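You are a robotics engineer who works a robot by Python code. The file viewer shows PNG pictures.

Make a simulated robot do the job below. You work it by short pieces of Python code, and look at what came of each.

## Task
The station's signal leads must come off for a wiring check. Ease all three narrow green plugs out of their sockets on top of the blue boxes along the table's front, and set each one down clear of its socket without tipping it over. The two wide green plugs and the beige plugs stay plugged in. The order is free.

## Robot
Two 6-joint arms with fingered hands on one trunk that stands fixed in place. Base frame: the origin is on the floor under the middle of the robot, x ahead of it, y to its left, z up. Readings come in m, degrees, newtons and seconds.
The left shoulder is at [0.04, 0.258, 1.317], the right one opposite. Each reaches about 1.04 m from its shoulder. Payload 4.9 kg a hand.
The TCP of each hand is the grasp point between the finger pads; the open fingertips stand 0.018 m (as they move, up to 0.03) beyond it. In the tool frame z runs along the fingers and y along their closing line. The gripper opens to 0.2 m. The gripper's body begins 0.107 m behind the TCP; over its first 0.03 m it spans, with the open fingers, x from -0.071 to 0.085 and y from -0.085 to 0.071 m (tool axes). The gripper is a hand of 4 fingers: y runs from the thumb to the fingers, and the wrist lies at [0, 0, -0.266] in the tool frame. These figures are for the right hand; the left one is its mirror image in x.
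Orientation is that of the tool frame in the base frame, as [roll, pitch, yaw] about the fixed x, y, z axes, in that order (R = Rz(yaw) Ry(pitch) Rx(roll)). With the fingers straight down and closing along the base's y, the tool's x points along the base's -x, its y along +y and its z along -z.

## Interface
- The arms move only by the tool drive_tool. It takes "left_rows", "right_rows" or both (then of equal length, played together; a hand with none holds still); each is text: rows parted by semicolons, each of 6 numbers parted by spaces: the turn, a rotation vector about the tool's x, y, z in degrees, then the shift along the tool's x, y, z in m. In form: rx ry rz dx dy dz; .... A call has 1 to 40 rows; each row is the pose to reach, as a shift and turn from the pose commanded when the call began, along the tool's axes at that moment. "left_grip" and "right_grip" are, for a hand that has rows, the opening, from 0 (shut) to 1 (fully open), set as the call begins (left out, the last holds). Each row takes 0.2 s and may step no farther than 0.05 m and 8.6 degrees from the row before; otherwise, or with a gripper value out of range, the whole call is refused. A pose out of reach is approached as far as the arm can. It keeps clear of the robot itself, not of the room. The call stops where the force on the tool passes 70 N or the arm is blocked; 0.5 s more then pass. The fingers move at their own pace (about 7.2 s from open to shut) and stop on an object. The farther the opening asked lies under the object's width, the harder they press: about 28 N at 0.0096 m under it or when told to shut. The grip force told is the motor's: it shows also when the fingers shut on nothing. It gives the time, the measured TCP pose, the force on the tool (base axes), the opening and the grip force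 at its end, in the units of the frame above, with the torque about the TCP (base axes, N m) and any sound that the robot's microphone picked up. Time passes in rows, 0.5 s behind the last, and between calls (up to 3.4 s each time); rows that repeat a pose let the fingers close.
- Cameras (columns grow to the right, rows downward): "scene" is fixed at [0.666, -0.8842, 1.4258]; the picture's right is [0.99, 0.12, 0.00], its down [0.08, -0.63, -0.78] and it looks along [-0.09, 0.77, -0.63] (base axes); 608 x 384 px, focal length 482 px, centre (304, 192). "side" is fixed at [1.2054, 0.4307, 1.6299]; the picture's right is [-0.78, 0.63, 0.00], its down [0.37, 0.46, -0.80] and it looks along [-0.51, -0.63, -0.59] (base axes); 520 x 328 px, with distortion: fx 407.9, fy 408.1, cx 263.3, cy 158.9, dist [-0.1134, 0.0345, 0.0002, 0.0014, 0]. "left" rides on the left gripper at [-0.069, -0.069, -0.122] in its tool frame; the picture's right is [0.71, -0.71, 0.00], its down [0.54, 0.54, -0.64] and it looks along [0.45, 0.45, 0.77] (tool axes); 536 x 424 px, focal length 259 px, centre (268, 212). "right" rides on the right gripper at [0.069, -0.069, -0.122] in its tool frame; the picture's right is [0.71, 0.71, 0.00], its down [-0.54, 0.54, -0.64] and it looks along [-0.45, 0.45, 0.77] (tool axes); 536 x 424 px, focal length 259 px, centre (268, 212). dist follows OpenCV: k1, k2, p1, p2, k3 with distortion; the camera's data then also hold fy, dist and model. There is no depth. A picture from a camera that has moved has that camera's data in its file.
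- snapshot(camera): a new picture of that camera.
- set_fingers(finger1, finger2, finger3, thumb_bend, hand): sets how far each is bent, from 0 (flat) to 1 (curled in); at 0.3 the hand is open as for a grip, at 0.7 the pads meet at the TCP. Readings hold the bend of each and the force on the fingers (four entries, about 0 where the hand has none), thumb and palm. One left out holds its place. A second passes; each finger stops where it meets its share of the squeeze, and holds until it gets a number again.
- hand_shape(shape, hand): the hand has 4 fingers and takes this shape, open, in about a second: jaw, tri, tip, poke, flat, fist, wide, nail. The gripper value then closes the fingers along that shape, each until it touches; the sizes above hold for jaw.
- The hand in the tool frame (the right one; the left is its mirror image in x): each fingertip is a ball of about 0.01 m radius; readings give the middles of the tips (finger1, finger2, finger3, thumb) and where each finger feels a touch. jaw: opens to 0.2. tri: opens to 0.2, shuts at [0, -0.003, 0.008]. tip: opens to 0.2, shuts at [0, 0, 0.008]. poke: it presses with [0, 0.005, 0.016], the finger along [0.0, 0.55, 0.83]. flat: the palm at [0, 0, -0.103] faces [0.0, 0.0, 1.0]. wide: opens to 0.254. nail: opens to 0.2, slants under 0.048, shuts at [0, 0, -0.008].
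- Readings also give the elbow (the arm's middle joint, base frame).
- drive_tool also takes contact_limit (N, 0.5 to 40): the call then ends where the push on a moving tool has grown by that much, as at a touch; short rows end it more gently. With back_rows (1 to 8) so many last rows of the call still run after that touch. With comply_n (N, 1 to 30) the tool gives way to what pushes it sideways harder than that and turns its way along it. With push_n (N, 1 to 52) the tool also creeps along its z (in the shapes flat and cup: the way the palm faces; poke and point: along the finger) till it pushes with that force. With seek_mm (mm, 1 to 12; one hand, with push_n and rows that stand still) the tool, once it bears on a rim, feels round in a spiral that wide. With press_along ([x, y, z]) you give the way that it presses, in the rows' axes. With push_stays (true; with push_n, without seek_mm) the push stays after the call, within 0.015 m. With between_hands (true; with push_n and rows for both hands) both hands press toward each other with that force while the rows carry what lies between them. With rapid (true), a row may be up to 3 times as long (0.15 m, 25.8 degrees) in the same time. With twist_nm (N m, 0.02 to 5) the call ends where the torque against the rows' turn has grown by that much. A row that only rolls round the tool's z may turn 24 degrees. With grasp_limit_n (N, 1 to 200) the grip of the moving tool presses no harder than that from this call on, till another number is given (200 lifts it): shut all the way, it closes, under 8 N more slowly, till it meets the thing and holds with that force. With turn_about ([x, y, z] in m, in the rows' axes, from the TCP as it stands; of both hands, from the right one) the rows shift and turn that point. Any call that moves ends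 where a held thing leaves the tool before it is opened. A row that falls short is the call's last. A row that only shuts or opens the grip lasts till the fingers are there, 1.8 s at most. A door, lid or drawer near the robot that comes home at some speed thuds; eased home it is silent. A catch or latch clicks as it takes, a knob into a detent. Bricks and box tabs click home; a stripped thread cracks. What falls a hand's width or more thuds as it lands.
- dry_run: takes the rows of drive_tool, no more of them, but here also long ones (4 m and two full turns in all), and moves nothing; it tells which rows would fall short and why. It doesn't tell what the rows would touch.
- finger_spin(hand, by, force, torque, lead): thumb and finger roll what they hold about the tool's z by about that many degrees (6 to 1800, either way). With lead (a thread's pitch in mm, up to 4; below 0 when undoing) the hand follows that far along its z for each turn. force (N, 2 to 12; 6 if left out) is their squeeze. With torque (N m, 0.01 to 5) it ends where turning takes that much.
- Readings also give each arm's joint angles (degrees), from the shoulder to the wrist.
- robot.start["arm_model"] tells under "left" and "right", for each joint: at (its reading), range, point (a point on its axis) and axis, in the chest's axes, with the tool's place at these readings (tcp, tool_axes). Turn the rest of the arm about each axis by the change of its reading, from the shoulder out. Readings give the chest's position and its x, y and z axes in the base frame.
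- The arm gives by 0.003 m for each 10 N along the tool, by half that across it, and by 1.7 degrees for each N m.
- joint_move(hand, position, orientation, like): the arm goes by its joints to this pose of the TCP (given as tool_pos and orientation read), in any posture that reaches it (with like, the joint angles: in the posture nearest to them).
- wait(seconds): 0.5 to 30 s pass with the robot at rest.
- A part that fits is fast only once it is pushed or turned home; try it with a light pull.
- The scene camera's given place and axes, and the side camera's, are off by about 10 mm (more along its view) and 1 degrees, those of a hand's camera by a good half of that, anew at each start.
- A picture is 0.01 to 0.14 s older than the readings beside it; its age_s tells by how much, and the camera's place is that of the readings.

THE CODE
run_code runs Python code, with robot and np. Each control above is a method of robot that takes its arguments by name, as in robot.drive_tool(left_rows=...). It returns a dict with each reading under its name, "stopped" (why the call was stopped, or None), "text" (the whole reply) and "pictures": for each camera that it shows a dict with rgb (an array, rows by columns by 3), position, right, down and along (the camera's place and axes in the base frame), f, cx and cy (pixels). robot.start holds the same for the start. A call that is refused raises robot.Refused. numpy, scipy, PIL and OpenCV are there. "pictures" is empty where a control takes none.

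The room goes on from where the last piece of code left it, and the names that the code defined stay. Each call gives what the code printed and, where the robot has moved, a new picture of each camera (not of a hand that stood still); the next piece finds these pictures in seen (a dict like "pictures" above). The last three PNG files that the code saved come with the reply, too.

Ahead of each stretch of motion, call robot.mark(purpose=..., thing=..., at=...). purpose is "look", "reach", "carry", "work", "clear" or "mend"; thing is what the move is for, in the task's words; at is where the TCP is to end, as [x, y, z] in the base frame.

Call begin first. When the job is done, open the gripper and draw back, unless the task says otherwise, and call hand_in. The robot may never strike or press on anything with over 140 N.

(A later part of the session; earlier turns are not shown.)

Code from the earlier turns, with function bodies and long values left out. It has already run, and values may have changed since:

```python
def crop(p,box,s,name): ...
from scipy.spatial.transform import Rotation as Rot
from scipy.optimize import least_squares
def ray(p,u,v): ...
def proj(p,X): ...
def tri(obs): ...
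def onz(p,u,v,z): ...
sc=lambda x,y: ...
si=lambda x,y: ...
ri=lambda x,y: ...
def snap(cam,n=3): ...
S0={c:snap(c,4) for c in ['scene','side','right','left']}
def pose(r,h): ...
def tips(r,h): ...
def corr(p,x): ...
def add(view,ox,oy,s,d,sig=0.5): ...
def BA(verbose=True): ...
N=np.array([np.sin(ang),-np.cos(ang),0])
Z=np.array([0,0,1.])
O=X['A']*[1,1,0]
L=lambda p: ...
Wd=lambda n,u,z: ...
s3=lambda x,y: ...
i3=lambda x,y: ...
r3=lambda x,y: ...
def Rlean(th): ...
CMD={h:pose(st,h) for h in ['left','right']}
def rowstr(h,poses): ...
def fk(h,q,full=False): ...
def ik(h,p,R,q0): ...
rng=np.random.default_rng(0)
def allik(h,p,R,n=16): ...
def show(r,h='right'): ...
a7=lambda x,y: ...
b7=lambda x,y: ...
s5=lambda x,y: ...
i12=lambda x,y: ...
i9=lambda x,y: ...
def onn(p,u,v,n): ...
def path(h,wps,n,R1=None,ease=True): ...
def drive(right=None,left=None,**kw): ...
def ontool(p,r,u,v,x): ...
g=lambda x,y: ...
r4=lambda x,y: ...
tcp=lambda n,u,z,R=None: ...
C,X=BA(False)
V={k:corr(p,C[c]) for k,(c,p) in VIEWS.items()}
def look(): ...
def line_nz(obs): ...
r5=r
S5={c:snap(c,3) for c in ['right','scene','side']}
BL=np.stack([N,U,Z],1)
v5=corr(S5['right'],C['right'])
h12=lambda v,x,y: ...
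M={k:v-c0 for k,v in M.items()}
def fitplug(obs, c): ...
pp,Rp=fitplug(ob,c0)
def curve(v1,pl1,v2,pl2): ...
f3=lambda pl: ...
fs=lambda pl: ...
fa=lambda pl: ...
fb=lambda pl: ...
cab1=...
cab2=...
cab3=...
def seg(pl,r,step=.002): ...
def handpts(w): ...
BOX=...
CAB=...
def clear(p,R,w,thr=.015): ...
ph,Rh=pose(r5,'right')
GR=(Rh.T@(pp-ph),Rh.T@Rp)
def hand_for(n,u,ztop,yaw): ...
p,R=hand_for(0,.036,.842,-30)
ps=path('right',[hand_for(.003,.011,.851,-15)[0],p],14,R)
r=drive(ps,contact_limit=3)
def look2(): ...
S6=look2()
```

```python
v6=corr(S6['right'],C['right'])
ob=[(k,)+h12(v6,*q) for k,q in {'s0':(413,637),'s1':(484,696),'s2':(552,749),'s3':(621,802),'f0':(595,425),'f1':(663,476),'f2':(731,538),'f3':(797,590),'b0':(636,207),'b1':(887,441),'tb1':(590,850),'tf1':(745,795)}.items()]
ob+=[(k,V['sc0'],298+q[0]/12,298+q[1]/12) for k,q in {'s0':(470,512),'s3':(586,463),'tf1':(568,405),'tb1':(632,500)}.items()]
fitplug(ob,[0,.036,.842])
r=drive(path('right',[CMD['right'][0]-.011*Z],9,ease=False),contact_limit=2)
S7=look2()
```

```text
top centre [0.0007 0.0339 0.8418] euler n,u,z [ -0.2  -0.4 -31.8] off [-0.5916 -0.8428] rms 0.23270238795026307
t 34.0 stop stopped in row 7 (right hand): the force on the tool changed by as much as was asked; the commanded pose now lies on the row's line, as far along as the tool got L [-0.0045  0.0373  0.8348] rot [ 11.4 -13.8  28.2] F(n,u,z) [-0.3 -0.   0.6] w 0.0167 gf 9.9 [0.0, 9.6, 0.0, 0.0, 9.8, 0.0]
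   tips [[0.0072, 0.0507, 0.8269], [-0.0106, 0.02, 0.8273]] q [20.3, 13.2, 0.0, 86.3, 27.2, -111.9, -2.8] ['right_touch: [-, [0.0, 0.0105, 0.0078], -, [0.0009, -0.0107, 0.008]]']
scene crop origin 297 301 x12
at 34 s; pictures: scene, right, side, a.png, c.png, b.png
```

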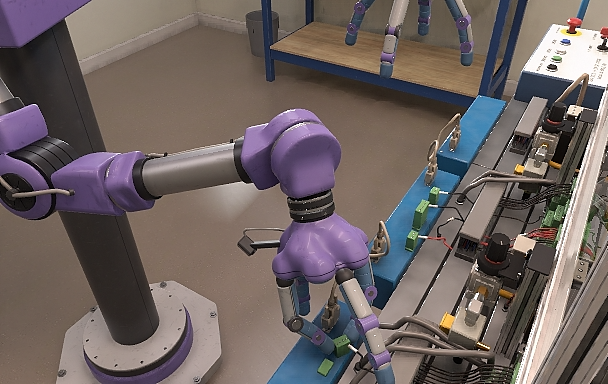

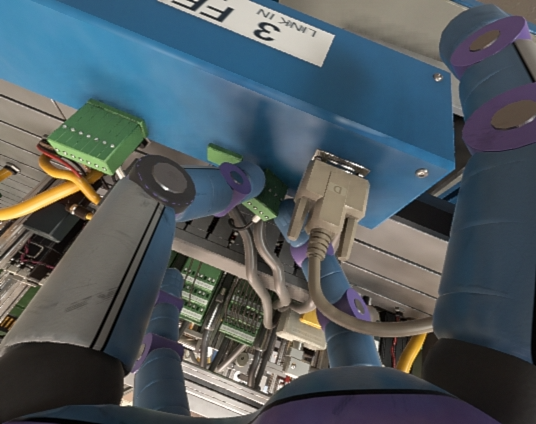

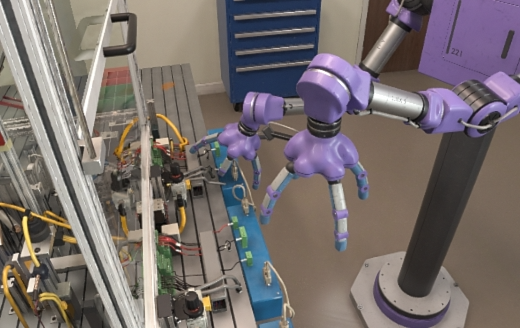

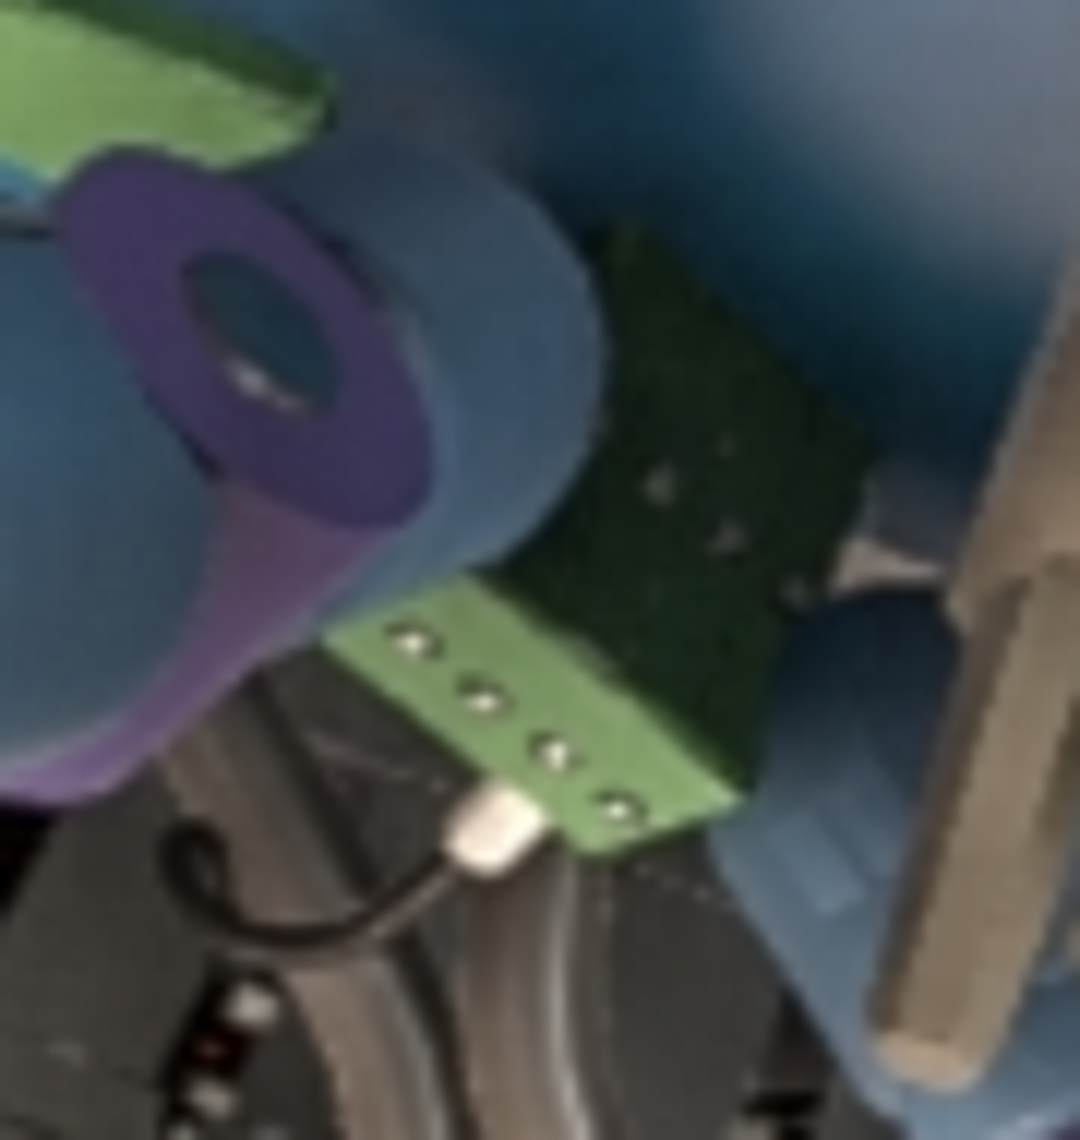

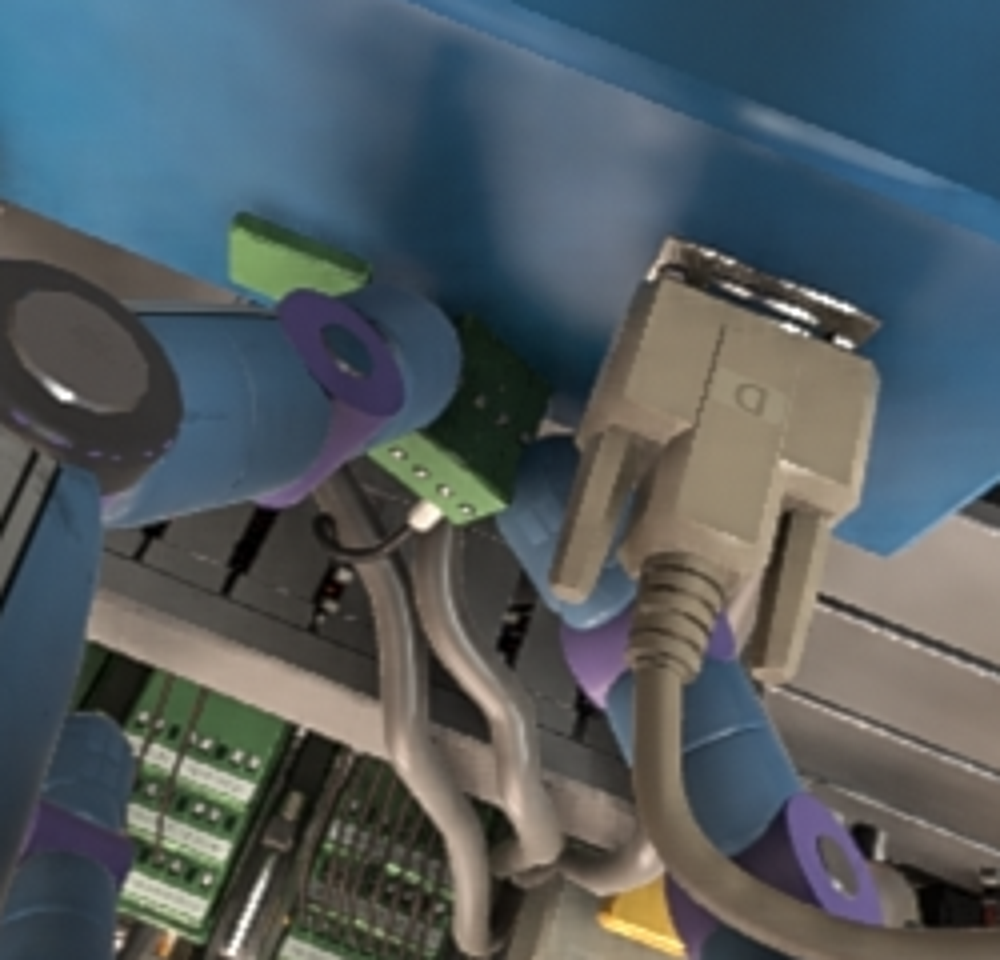

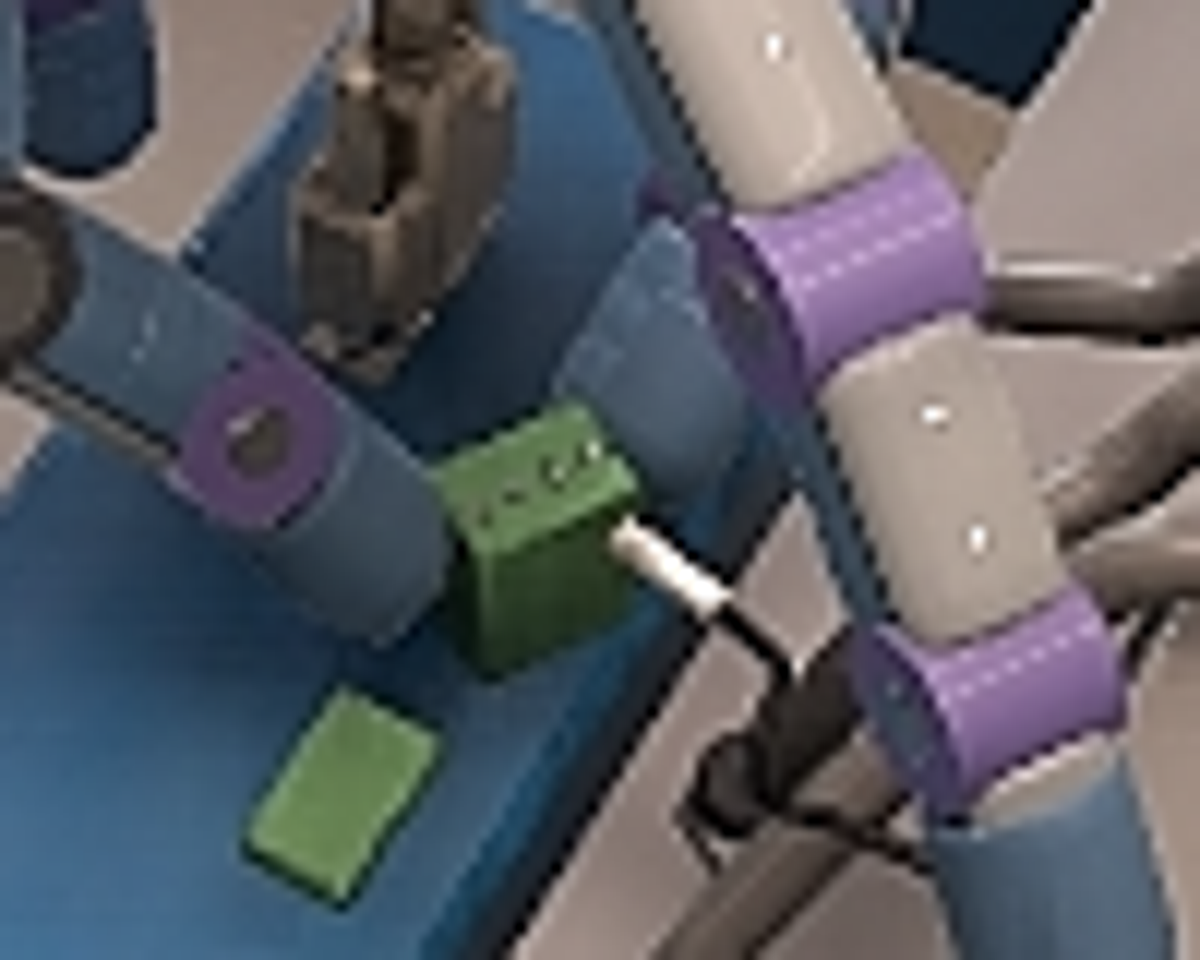

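```python
robot.mark(purpose='clear',thing='first narrow green plug',at=(CMD['right'][0]+.05*Z).tolist())
r=drive([CMD['right']],right_grip=0.15)
print(r['right_bend'])
S8=look2()
```

```text
t 35.3 stop None L [-0.0045  0.0373  0.8346] rot [ 11.5 -13.8  28.3] F(n,u,z) [-0.1 -0.4 -0.1] w 0.03 gf 0.1 [0.1, 0.0, 0.0, 0.0, 0.0, 0.0]
   tips [[0.0122, 0.0562, 0.827], [-0.0145, 0.0133, 0.8287]] q [20.3, 13.2, 0.0, 86.3, 27.2, -111.9, -2.8] ['left_mean force: [-0.03, 0.38, -0.02]', 'right_mean force: [-0.21, -0.09, 0.48]']
[0.0, 0.64, 0.0, 0.64]
scene crop origin 297 301 x12
at 35 s; pictures: scene, right, side, a.png, c.png, b.png
```

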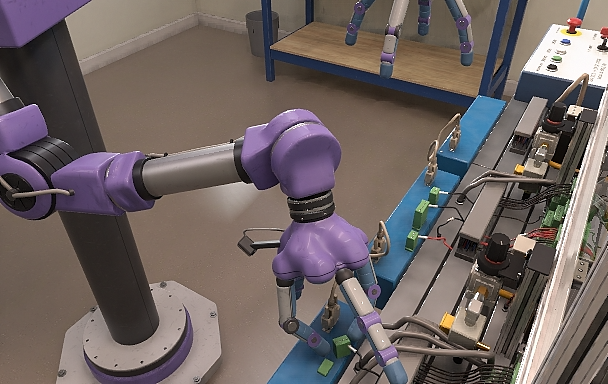

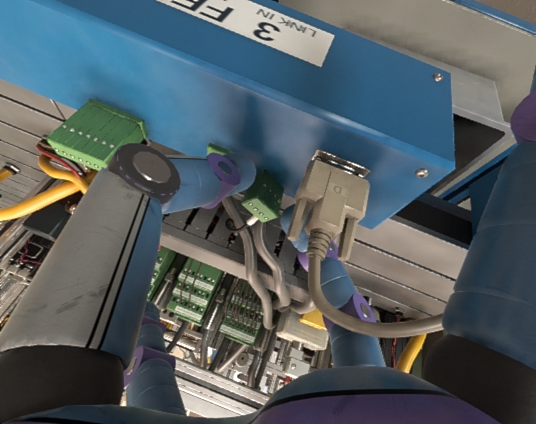

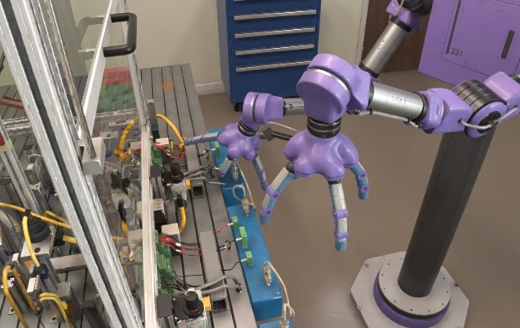

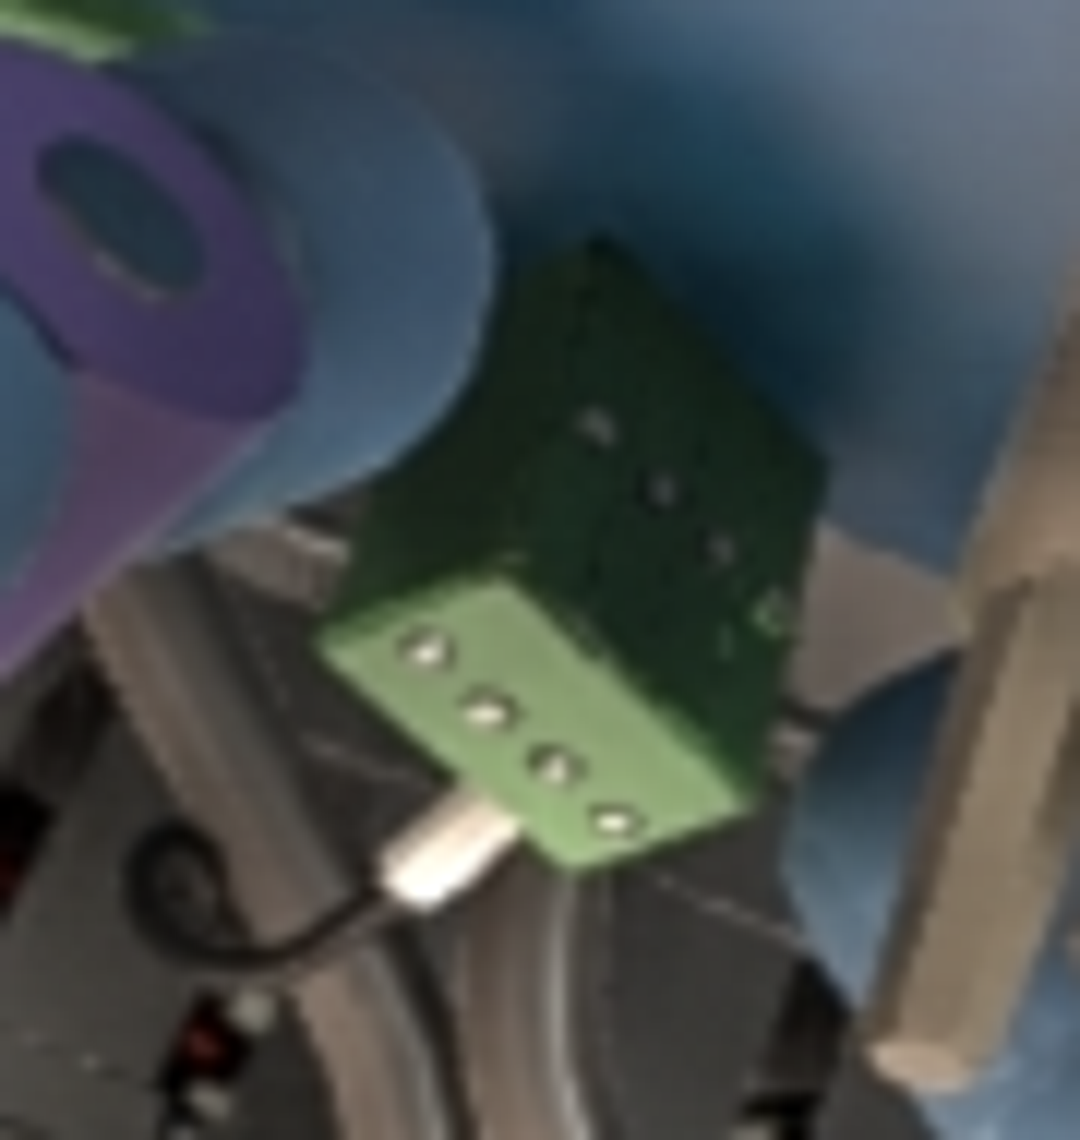

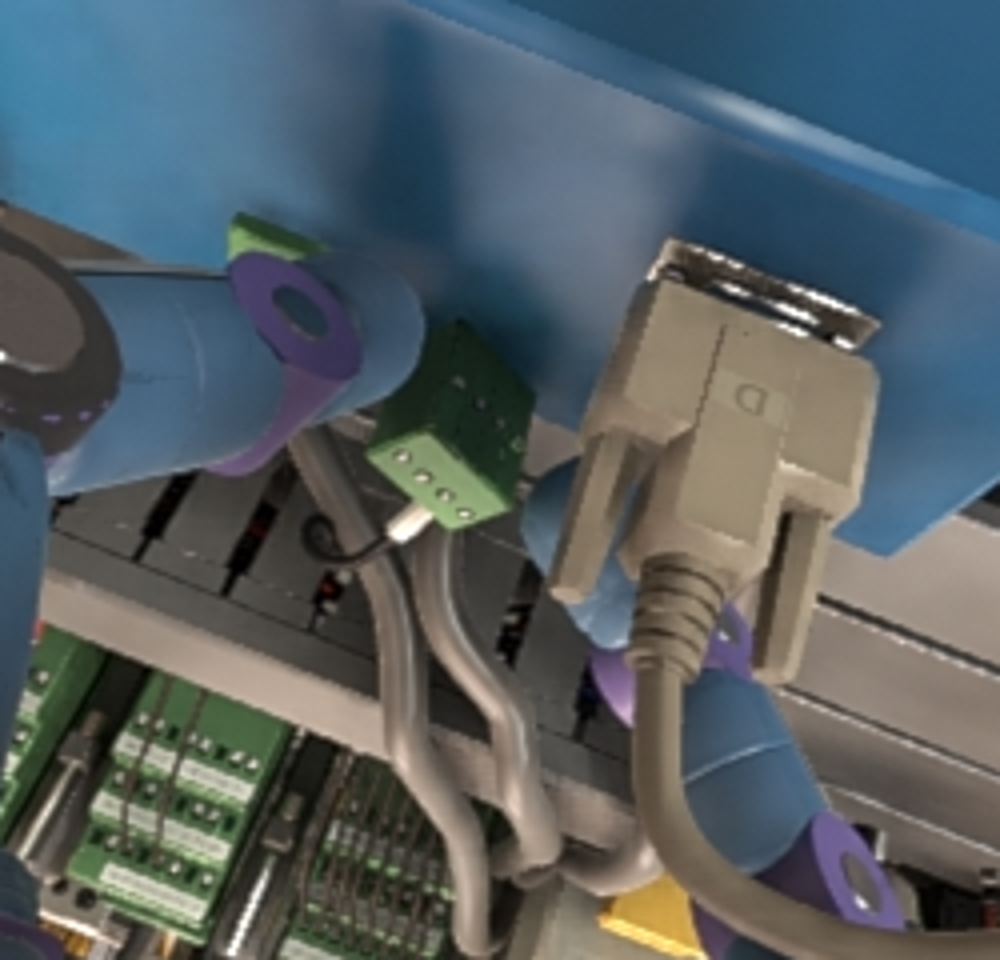

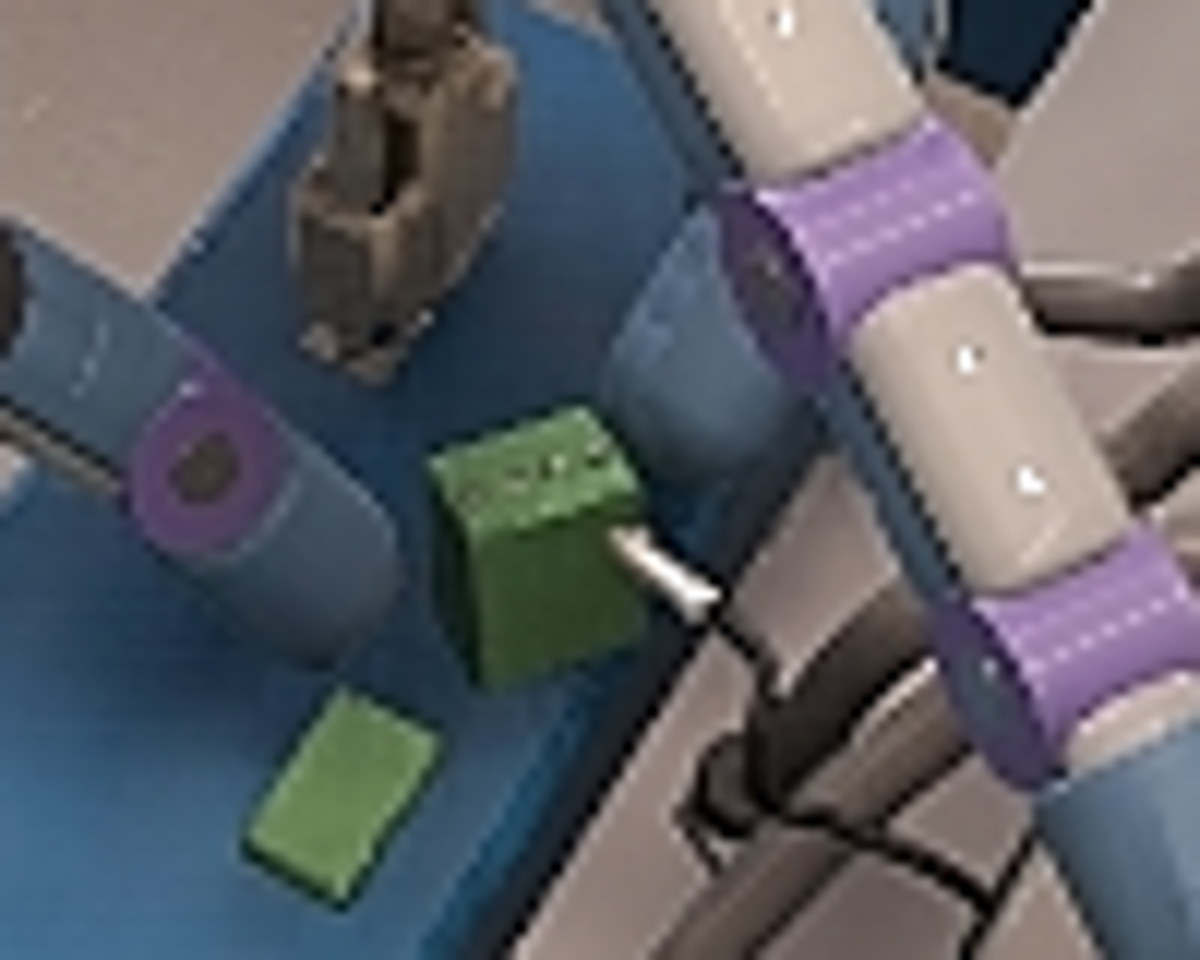

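```python
v8=corr(S8['right'],C['right'])
M['tb0']=M['tb1']*[1,-1,1];M['tf0']=M['tf1']*[1,-1,1]
ob=[(k,)+h12(v8,*q) for k,q in {'s0':(428,652),'s1':(490,712),'s2':(554,768),'s3':(613,822),'f0':(596,424),'f1':(660,487),'f2':(720,548),'f3':(772,610),'b0':(598,235),'b1':(832,470),'tb1':(570,876),'tf1':(755,805),'tb0':(312,645),'tf0':(503,572)}.items()]
fitplug(ob,[0,.036,.836])
ob+=[(k,V['sc0'],297+q[0]/12,301+q[1]/12) for k,q in {'s0':(476,492),'s3':(597,457),'tf1':(585,405),'tb1':(642,490),'tf0':(427,458),'tb0':(477,538)}.items()]
fitplug(ob,[0,.036,.836])
S9=look2()
print(np.abs(S9['right']['rgb']-S8['right']['rgb'])[160:230,235:290].mean())
```

```text
top centre [0.0004 0.0341 0.8349] euler n,u,z [ -0.2 -12.3 -37.2] off [0. 0.] rms 0.24713111971046162
top centre [0.0007 0.0341 0.8347] euler n,u,z [ -0.5 -12.1 -37.3] off [-0.6728  0.0013] rms 0.25676421694709556
scene crop origin 297 301 x12
3.8284415584415585
at 35 s; pictures: a.png, c.png, b.png
```

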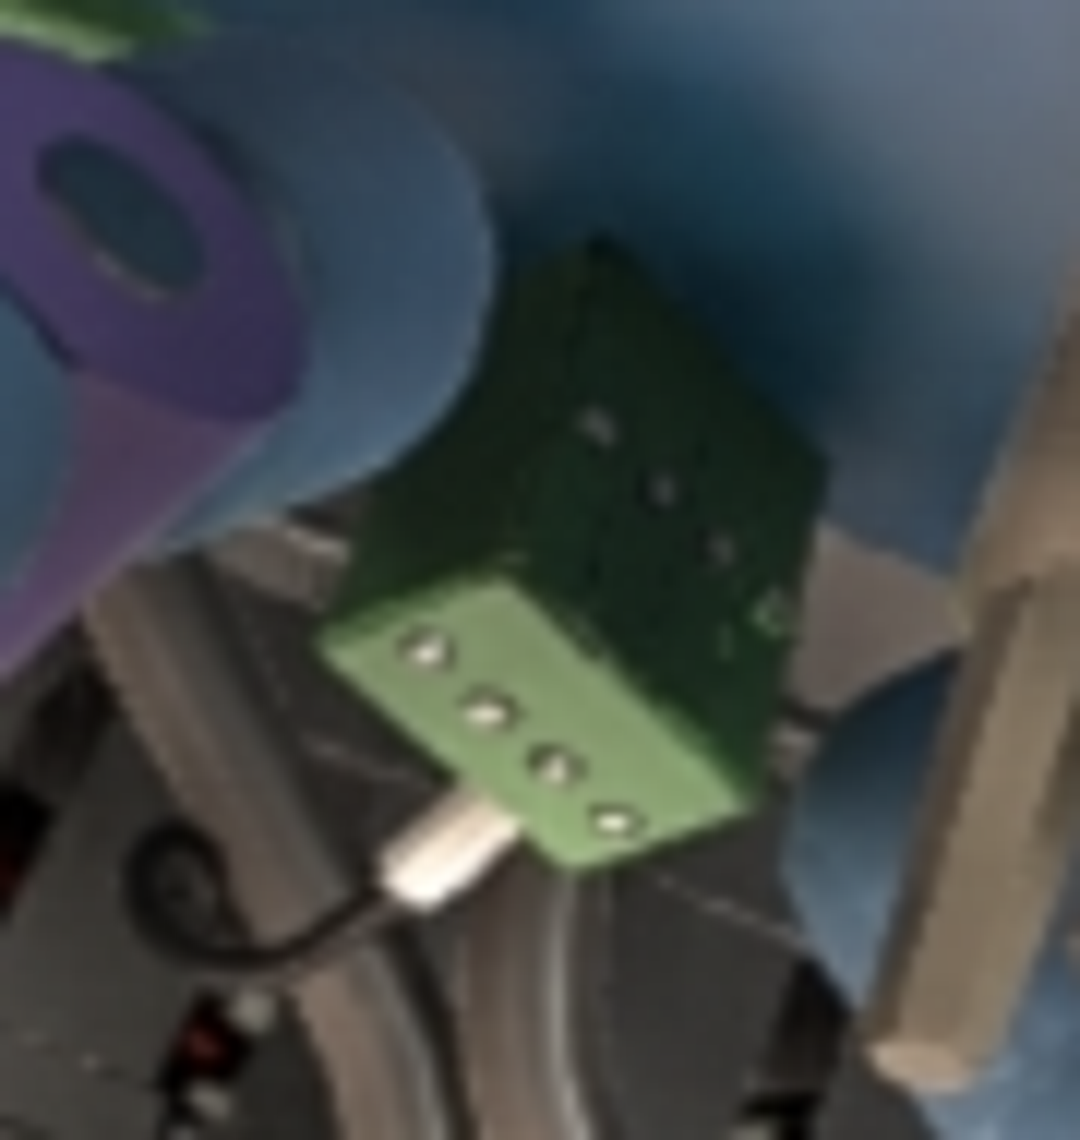

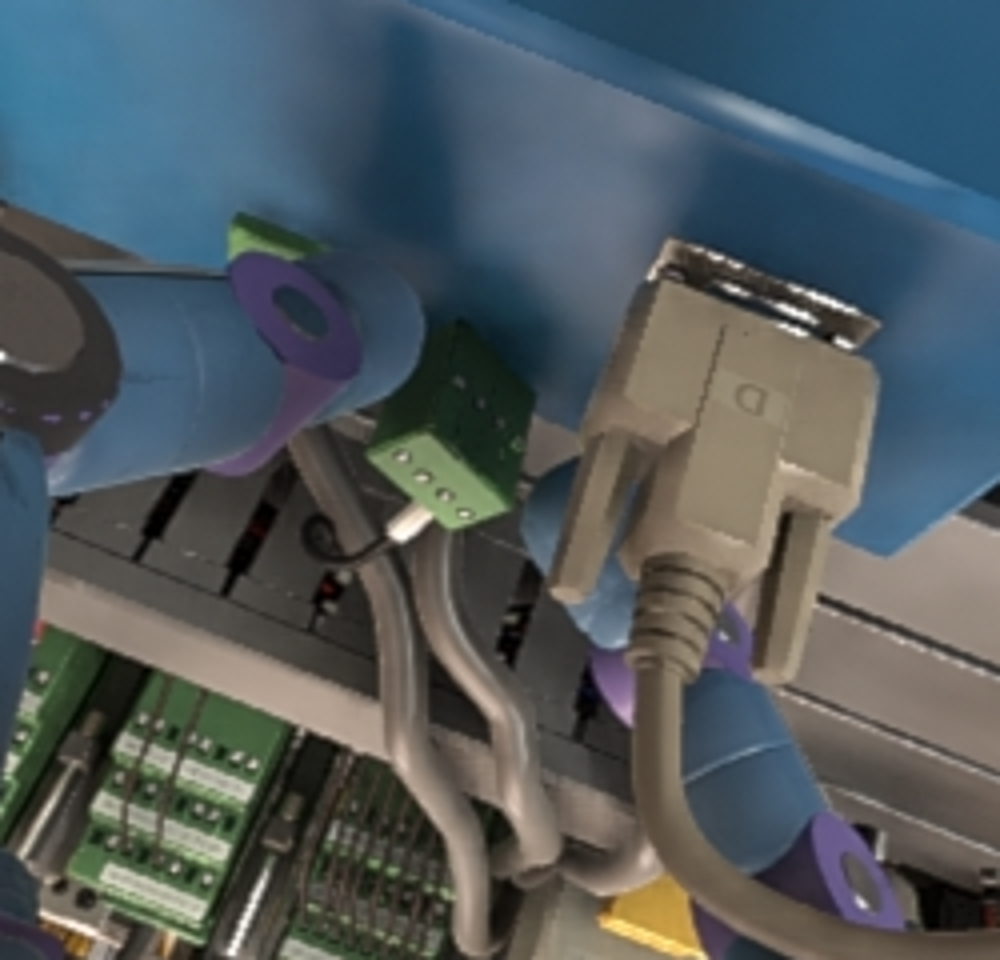

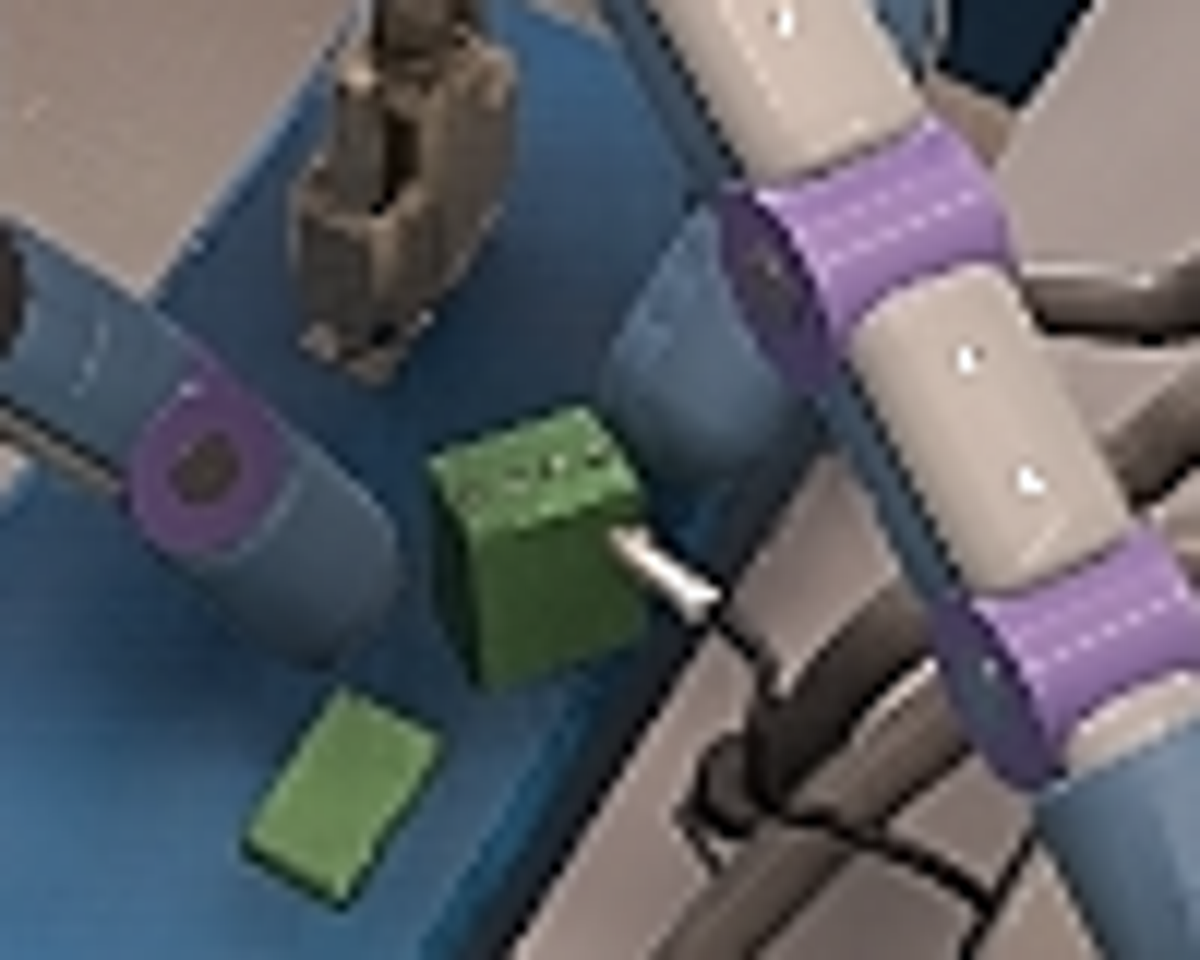

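```python
r=robot.wait(seconds=1.5);show(r)
S9=look2()
s=snap('side');crop(s,(185,140,240,190),20,'c.png')
```

```text
t 36.8 stop None L [-0.0043  0.0373  0.8347] rot [ 11.5 -13.8  28.3] F(n,u,z) [-0.3 -0.  -0.4] w 0.03 gf 0.0 [0.0, 0.1, 0.0, 0.1, 0.0, 0.0]
   tips [[0.0123, 0.0562, 0.8271], [-0.0143, 0.0133, 0.8288]] q [20.3, 13.2, 0.0, 86.3, 27.2, -111.9, -2.8] ['left_mean force: [-0.19, -0.11, -0.03]', 'right_mean force: [-0.06, 0.03, -0.21]']
scene crop origin 297 301 x12
at 37 s; pictures: scene, side, a.png, b.png, c.png
```

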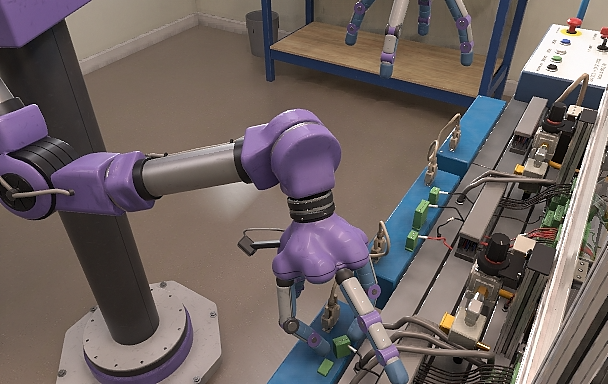

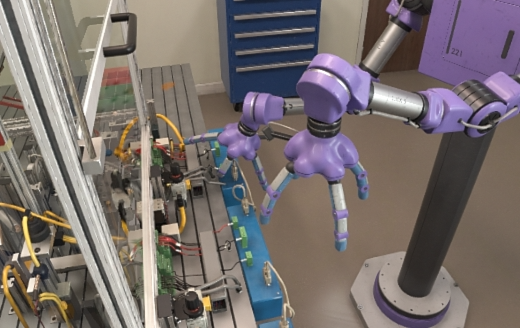

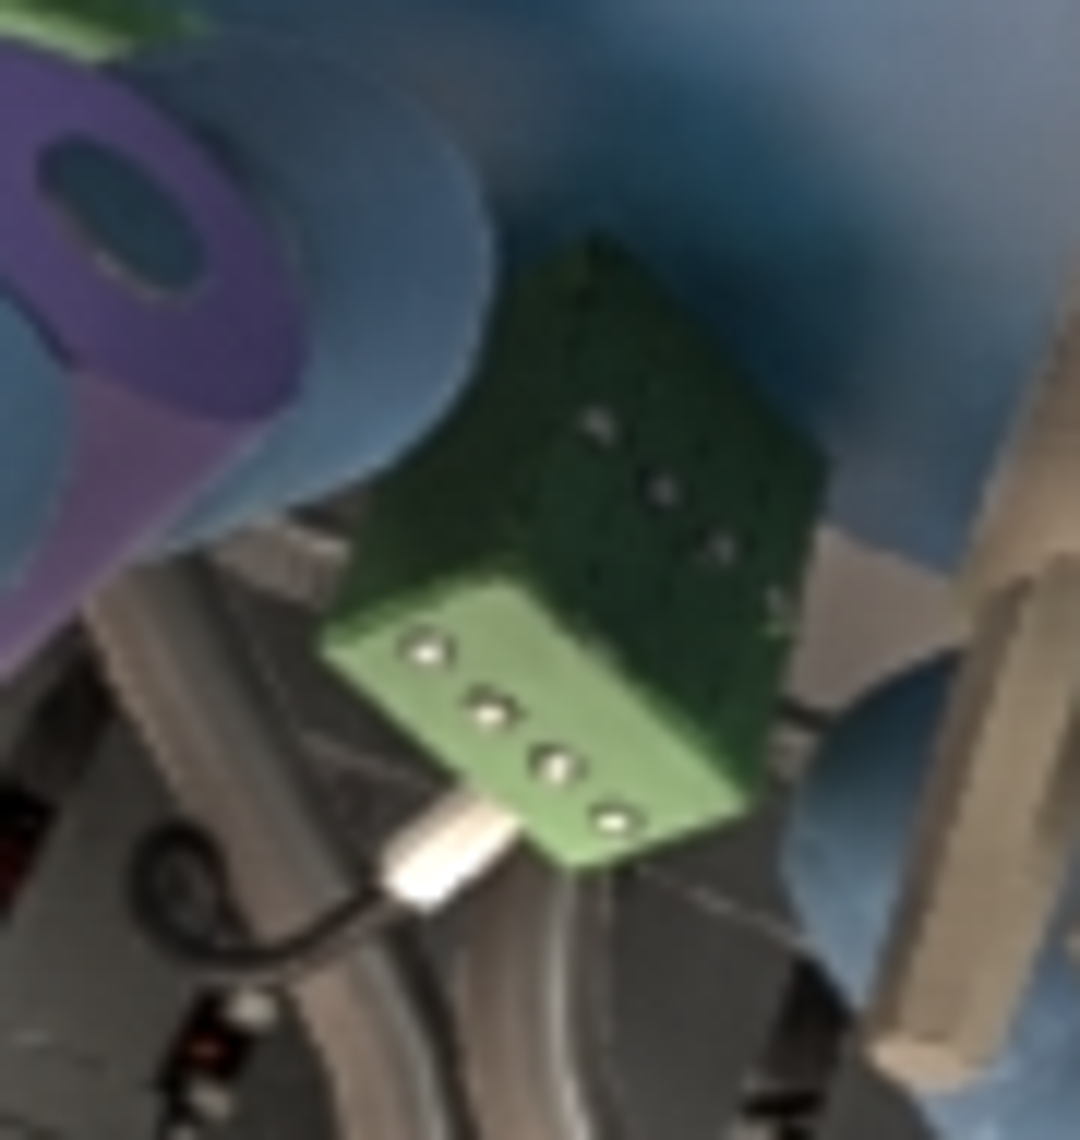

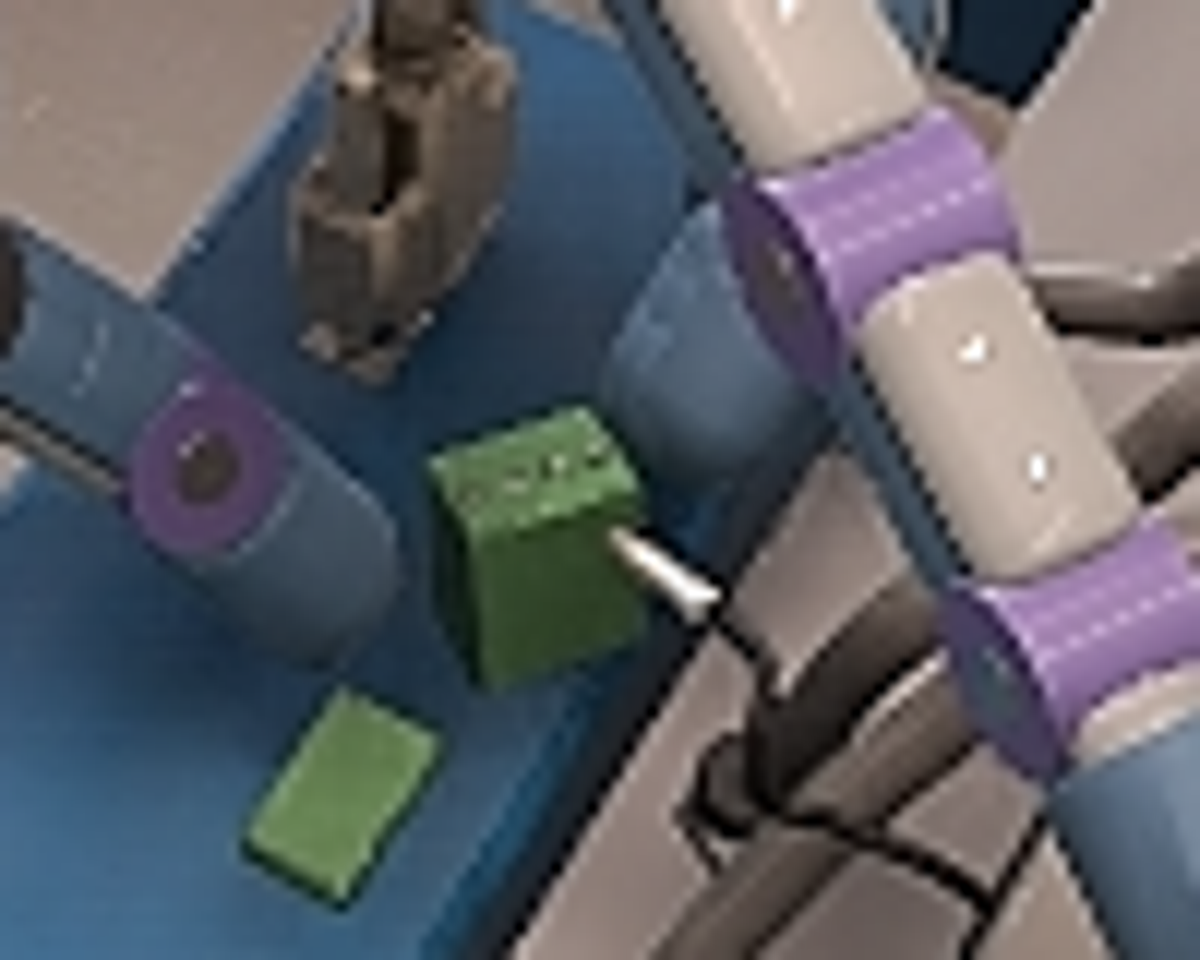

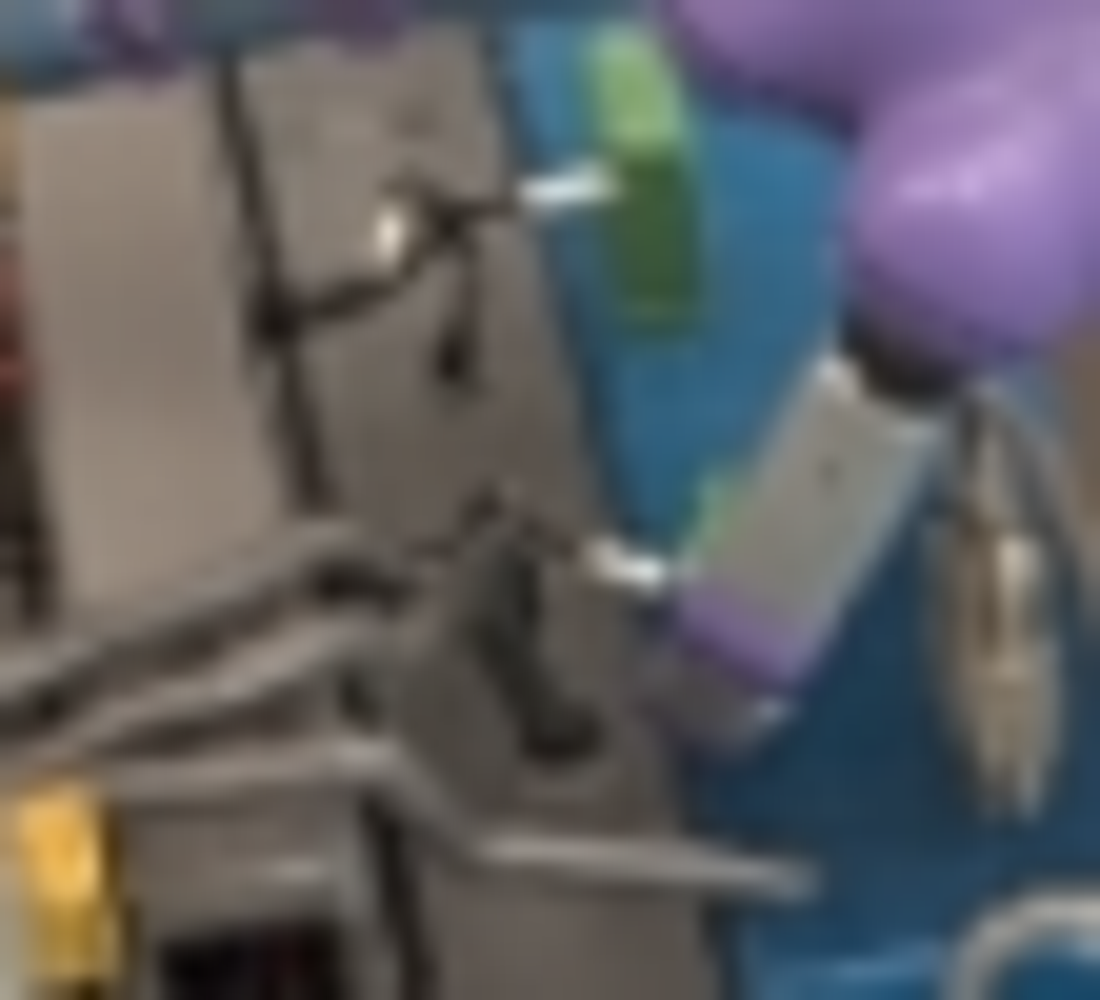

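```python
v9=corr(S9['right'],C['right'])
def fitcurve(views,a,b,n=8):
    def dist(q,pl):
        A=pl[:-1];D=np.diff(pl,axis=0);t=np.clip(((q[:,None]-A)*D).sum(2)/((D*D).sum(1)+1e-9),0,1)
        return np.linalg.norm(q[:,None]-A-t[...,None]*D,axis=2).min(1)
    def res(x):
        Q=x.reshape(-1,3);o=[]
        for v,pl,w in views:
            q=proj(v,O+Q@BL.T);pl=np.array(pl,float)
            o+=[w*dist(pl,q),w*dist(q[:-1],pl),w*(q[0]-pl[0])]
        l=np.linalg.norm(np.diff(Q,axis=0),axis=1)
        return np.r_[np.concatenate(o),(Q[-1]-b)*700,np.diff(l)*500,np.diff(Q,2,axis=0).ravel()*40]
    best=None
    for i in range(12):
        x0=np.linspace(a,b,n)+rng.normal(0,.004,(n,3))
        s=least_squares(res,x0.ravel(),max_nfev=60)
        if best is None or s.cost<best.cost:best=s
    Q=best.x.reshape(-1,3);print(Q,'len',np.linalg.norm(np.diff(Q,axis=0),axis=1).sum(),'chord',np.linalg.norm(Q[0]-Q[-1]),best.cost);return Q
px=lambda ox,oy,s,pl:[(ox+x/s,oy+y/s) for x,y in pl]
AN=np.array([.072,.016,.825])
fitcurve([(v9,px(215,150,12,[(395,890),(330,930),(280,955),(220,955),(160,930),(135,880),(160,835),(200,835),(220,890)]),1),
 (V['sc0'],px(297-.7,301,12,[(712,608),(740,640),(772,675),(757,740),(757,795),(820,822),(900,860),(985,910)]),1),
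 (V['si0'],px(185,140,20,[(585,555),(535,525),(490,500),(460,540),(410,548)]),.6)],np.array([.025,.03,.833]),AN)
fitcurve([(V['r3'],px(150,90,5,[(540,675),(520,700),(495,745),(482,798),(440,778),(405,757),(368,757)]),1),
 (V['sc0'],px(330,310,12,[(180,590),(280,607),(380,595),(465,610),(510,700),(595,800)]),1)],np.array([.02,.011,.834]),AN)
fitcurve([(v5,px(215,150,12,[(495,835),(430,865),(370,892),(325,888),(300,935),(220,982),(120,1002)]),1),
 (V['sc0'],px(299.3,329.3,14,[(578,368),(700,430),(790,500),(850,528),(910,540),(1115,652)]),1)],np.array([.016,.009,.841]),AN)
crop(S9['scene'],(325,325,395,384),16,'a.png')
crop(S6['scene'],(325,325,395,384),16,'b.png')
```

```text
[[0.0277 0.0285 0.8343]
 [0.035  0.0246 0.8364]
 [0.0392 0.0183 0.838 ]
 [0.0408 0.0121 0.8344]
 [0.044  0.0137 0.8278]
 [0.0521 0.016  0.8269]
 [0.0615 0.0153 0.8277]
 [0.0715 0.016  0.8251]] len 0.059432510880982226 chord 0.046535603879700654 5.180317725050324
[[0.0206 0.0112 0.8343]
 [0.0284 0.0142 0.8334]
 [0.0358 0.0167 0.8368]
 [0.0431 0.019  0.8408]
 [0.0485 0.0247 0.8364]
 [0.0556 0.0202 0.8323]
 [0.0631 0.0188 0.8267]
 [0.0719 0.0159 0.8248]] len 0.06279042168124443 chord 0.05240096094138791 0.7797553058366778
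[[0.0154 0.0084 0.8427]
 [0.0258 0.008  0.8425]
 [0.0343 0.0094 0.8373]
 [0.0409 0.013  0.8314]
 [0.0486 0.017  0.8288]
 [0.0565 0.0149 0.832 ]
 [0.0643 0.0162 0.8284]
 [0.0722 0.0164 0.8254]] len 0.06504922636191929 chord 0.05993078687010467 1.8245855381068468
at 37 s; pictures: a.png, b.png
```

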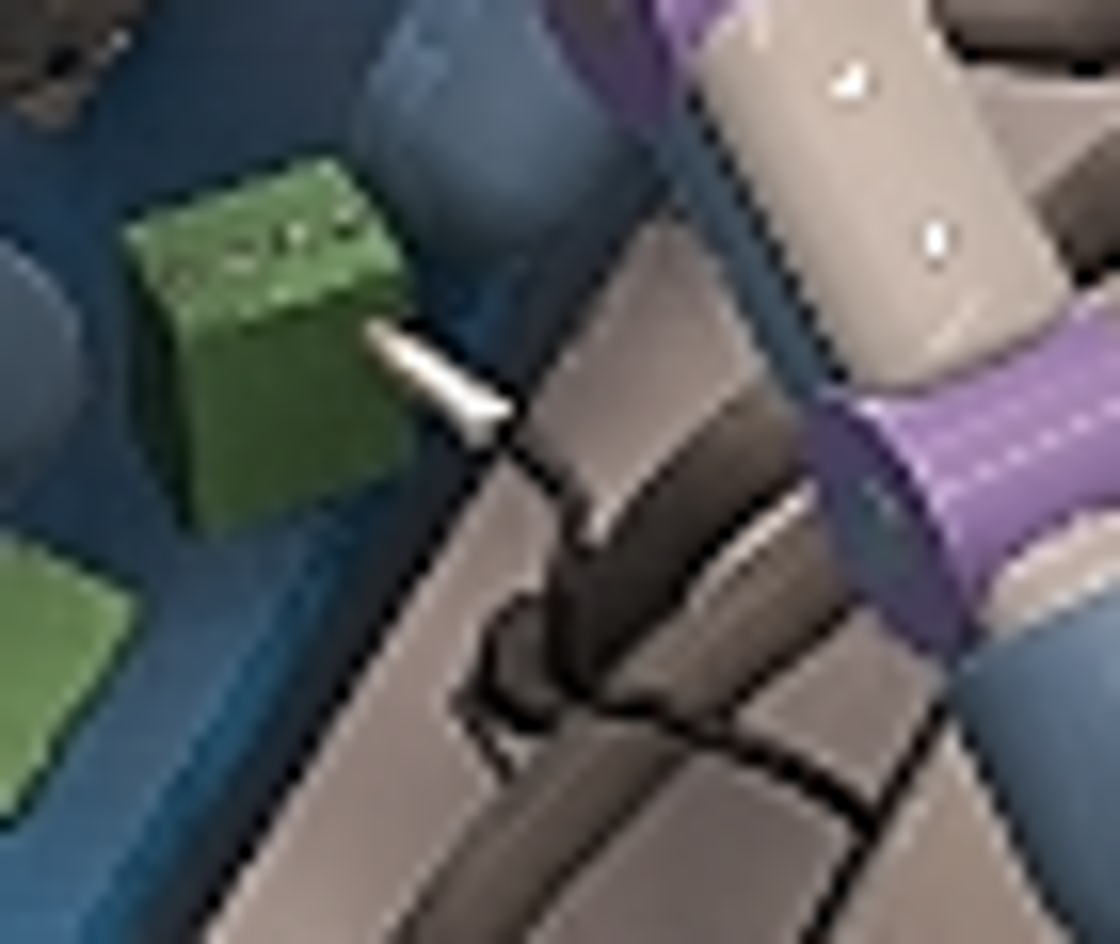

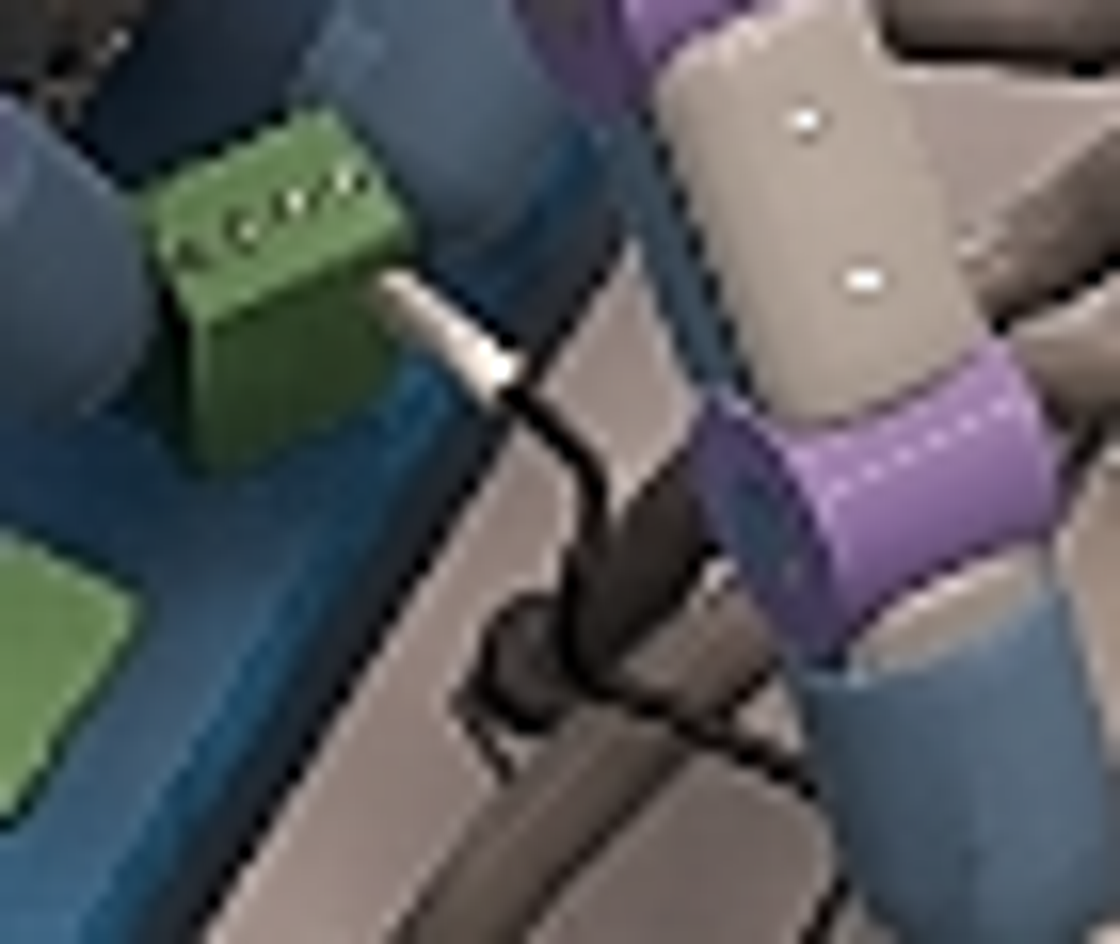

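```python
def RH(lean,yaw,roll=0): return Rot.from_rotvec(Z*np.radians(yaw)).as_matrix()@Rot.from_rotvec(N*np.radians(roll)).as_matrix()@Rlean(lean)
Ra=RH(32,-37);pa=tcp(.0022,.0332,.8275,Ra)
Rb=RH(20,-37);pb=tcp(-.0065,.0355,.8275,Rb)
print(clear(pa,Ra,.03),clear(pb,Rb,.03),sep='\n')
print(robot.dry_run(right_rows=rowstr('right',[(pa,Ra),(pb,Rb)]))['text'])
```

```text
{'f2-box1': 7.3, 'th-box1': 6.7, 'near-box1': 3.5}
{'f2-box1': 7.2, 'th-box1': 6.7, 'far-duct1': 4.7}
every row is in reach
right fingertips at the last pose, as now bent (base frame): [[0.579, -0.331, 0.796], [0.668, -0.447, 0.826], [0.707, -0.574, 0.896], [0.624, -0.47, 0.826]]
at 37 s; pictures: scene, side
```

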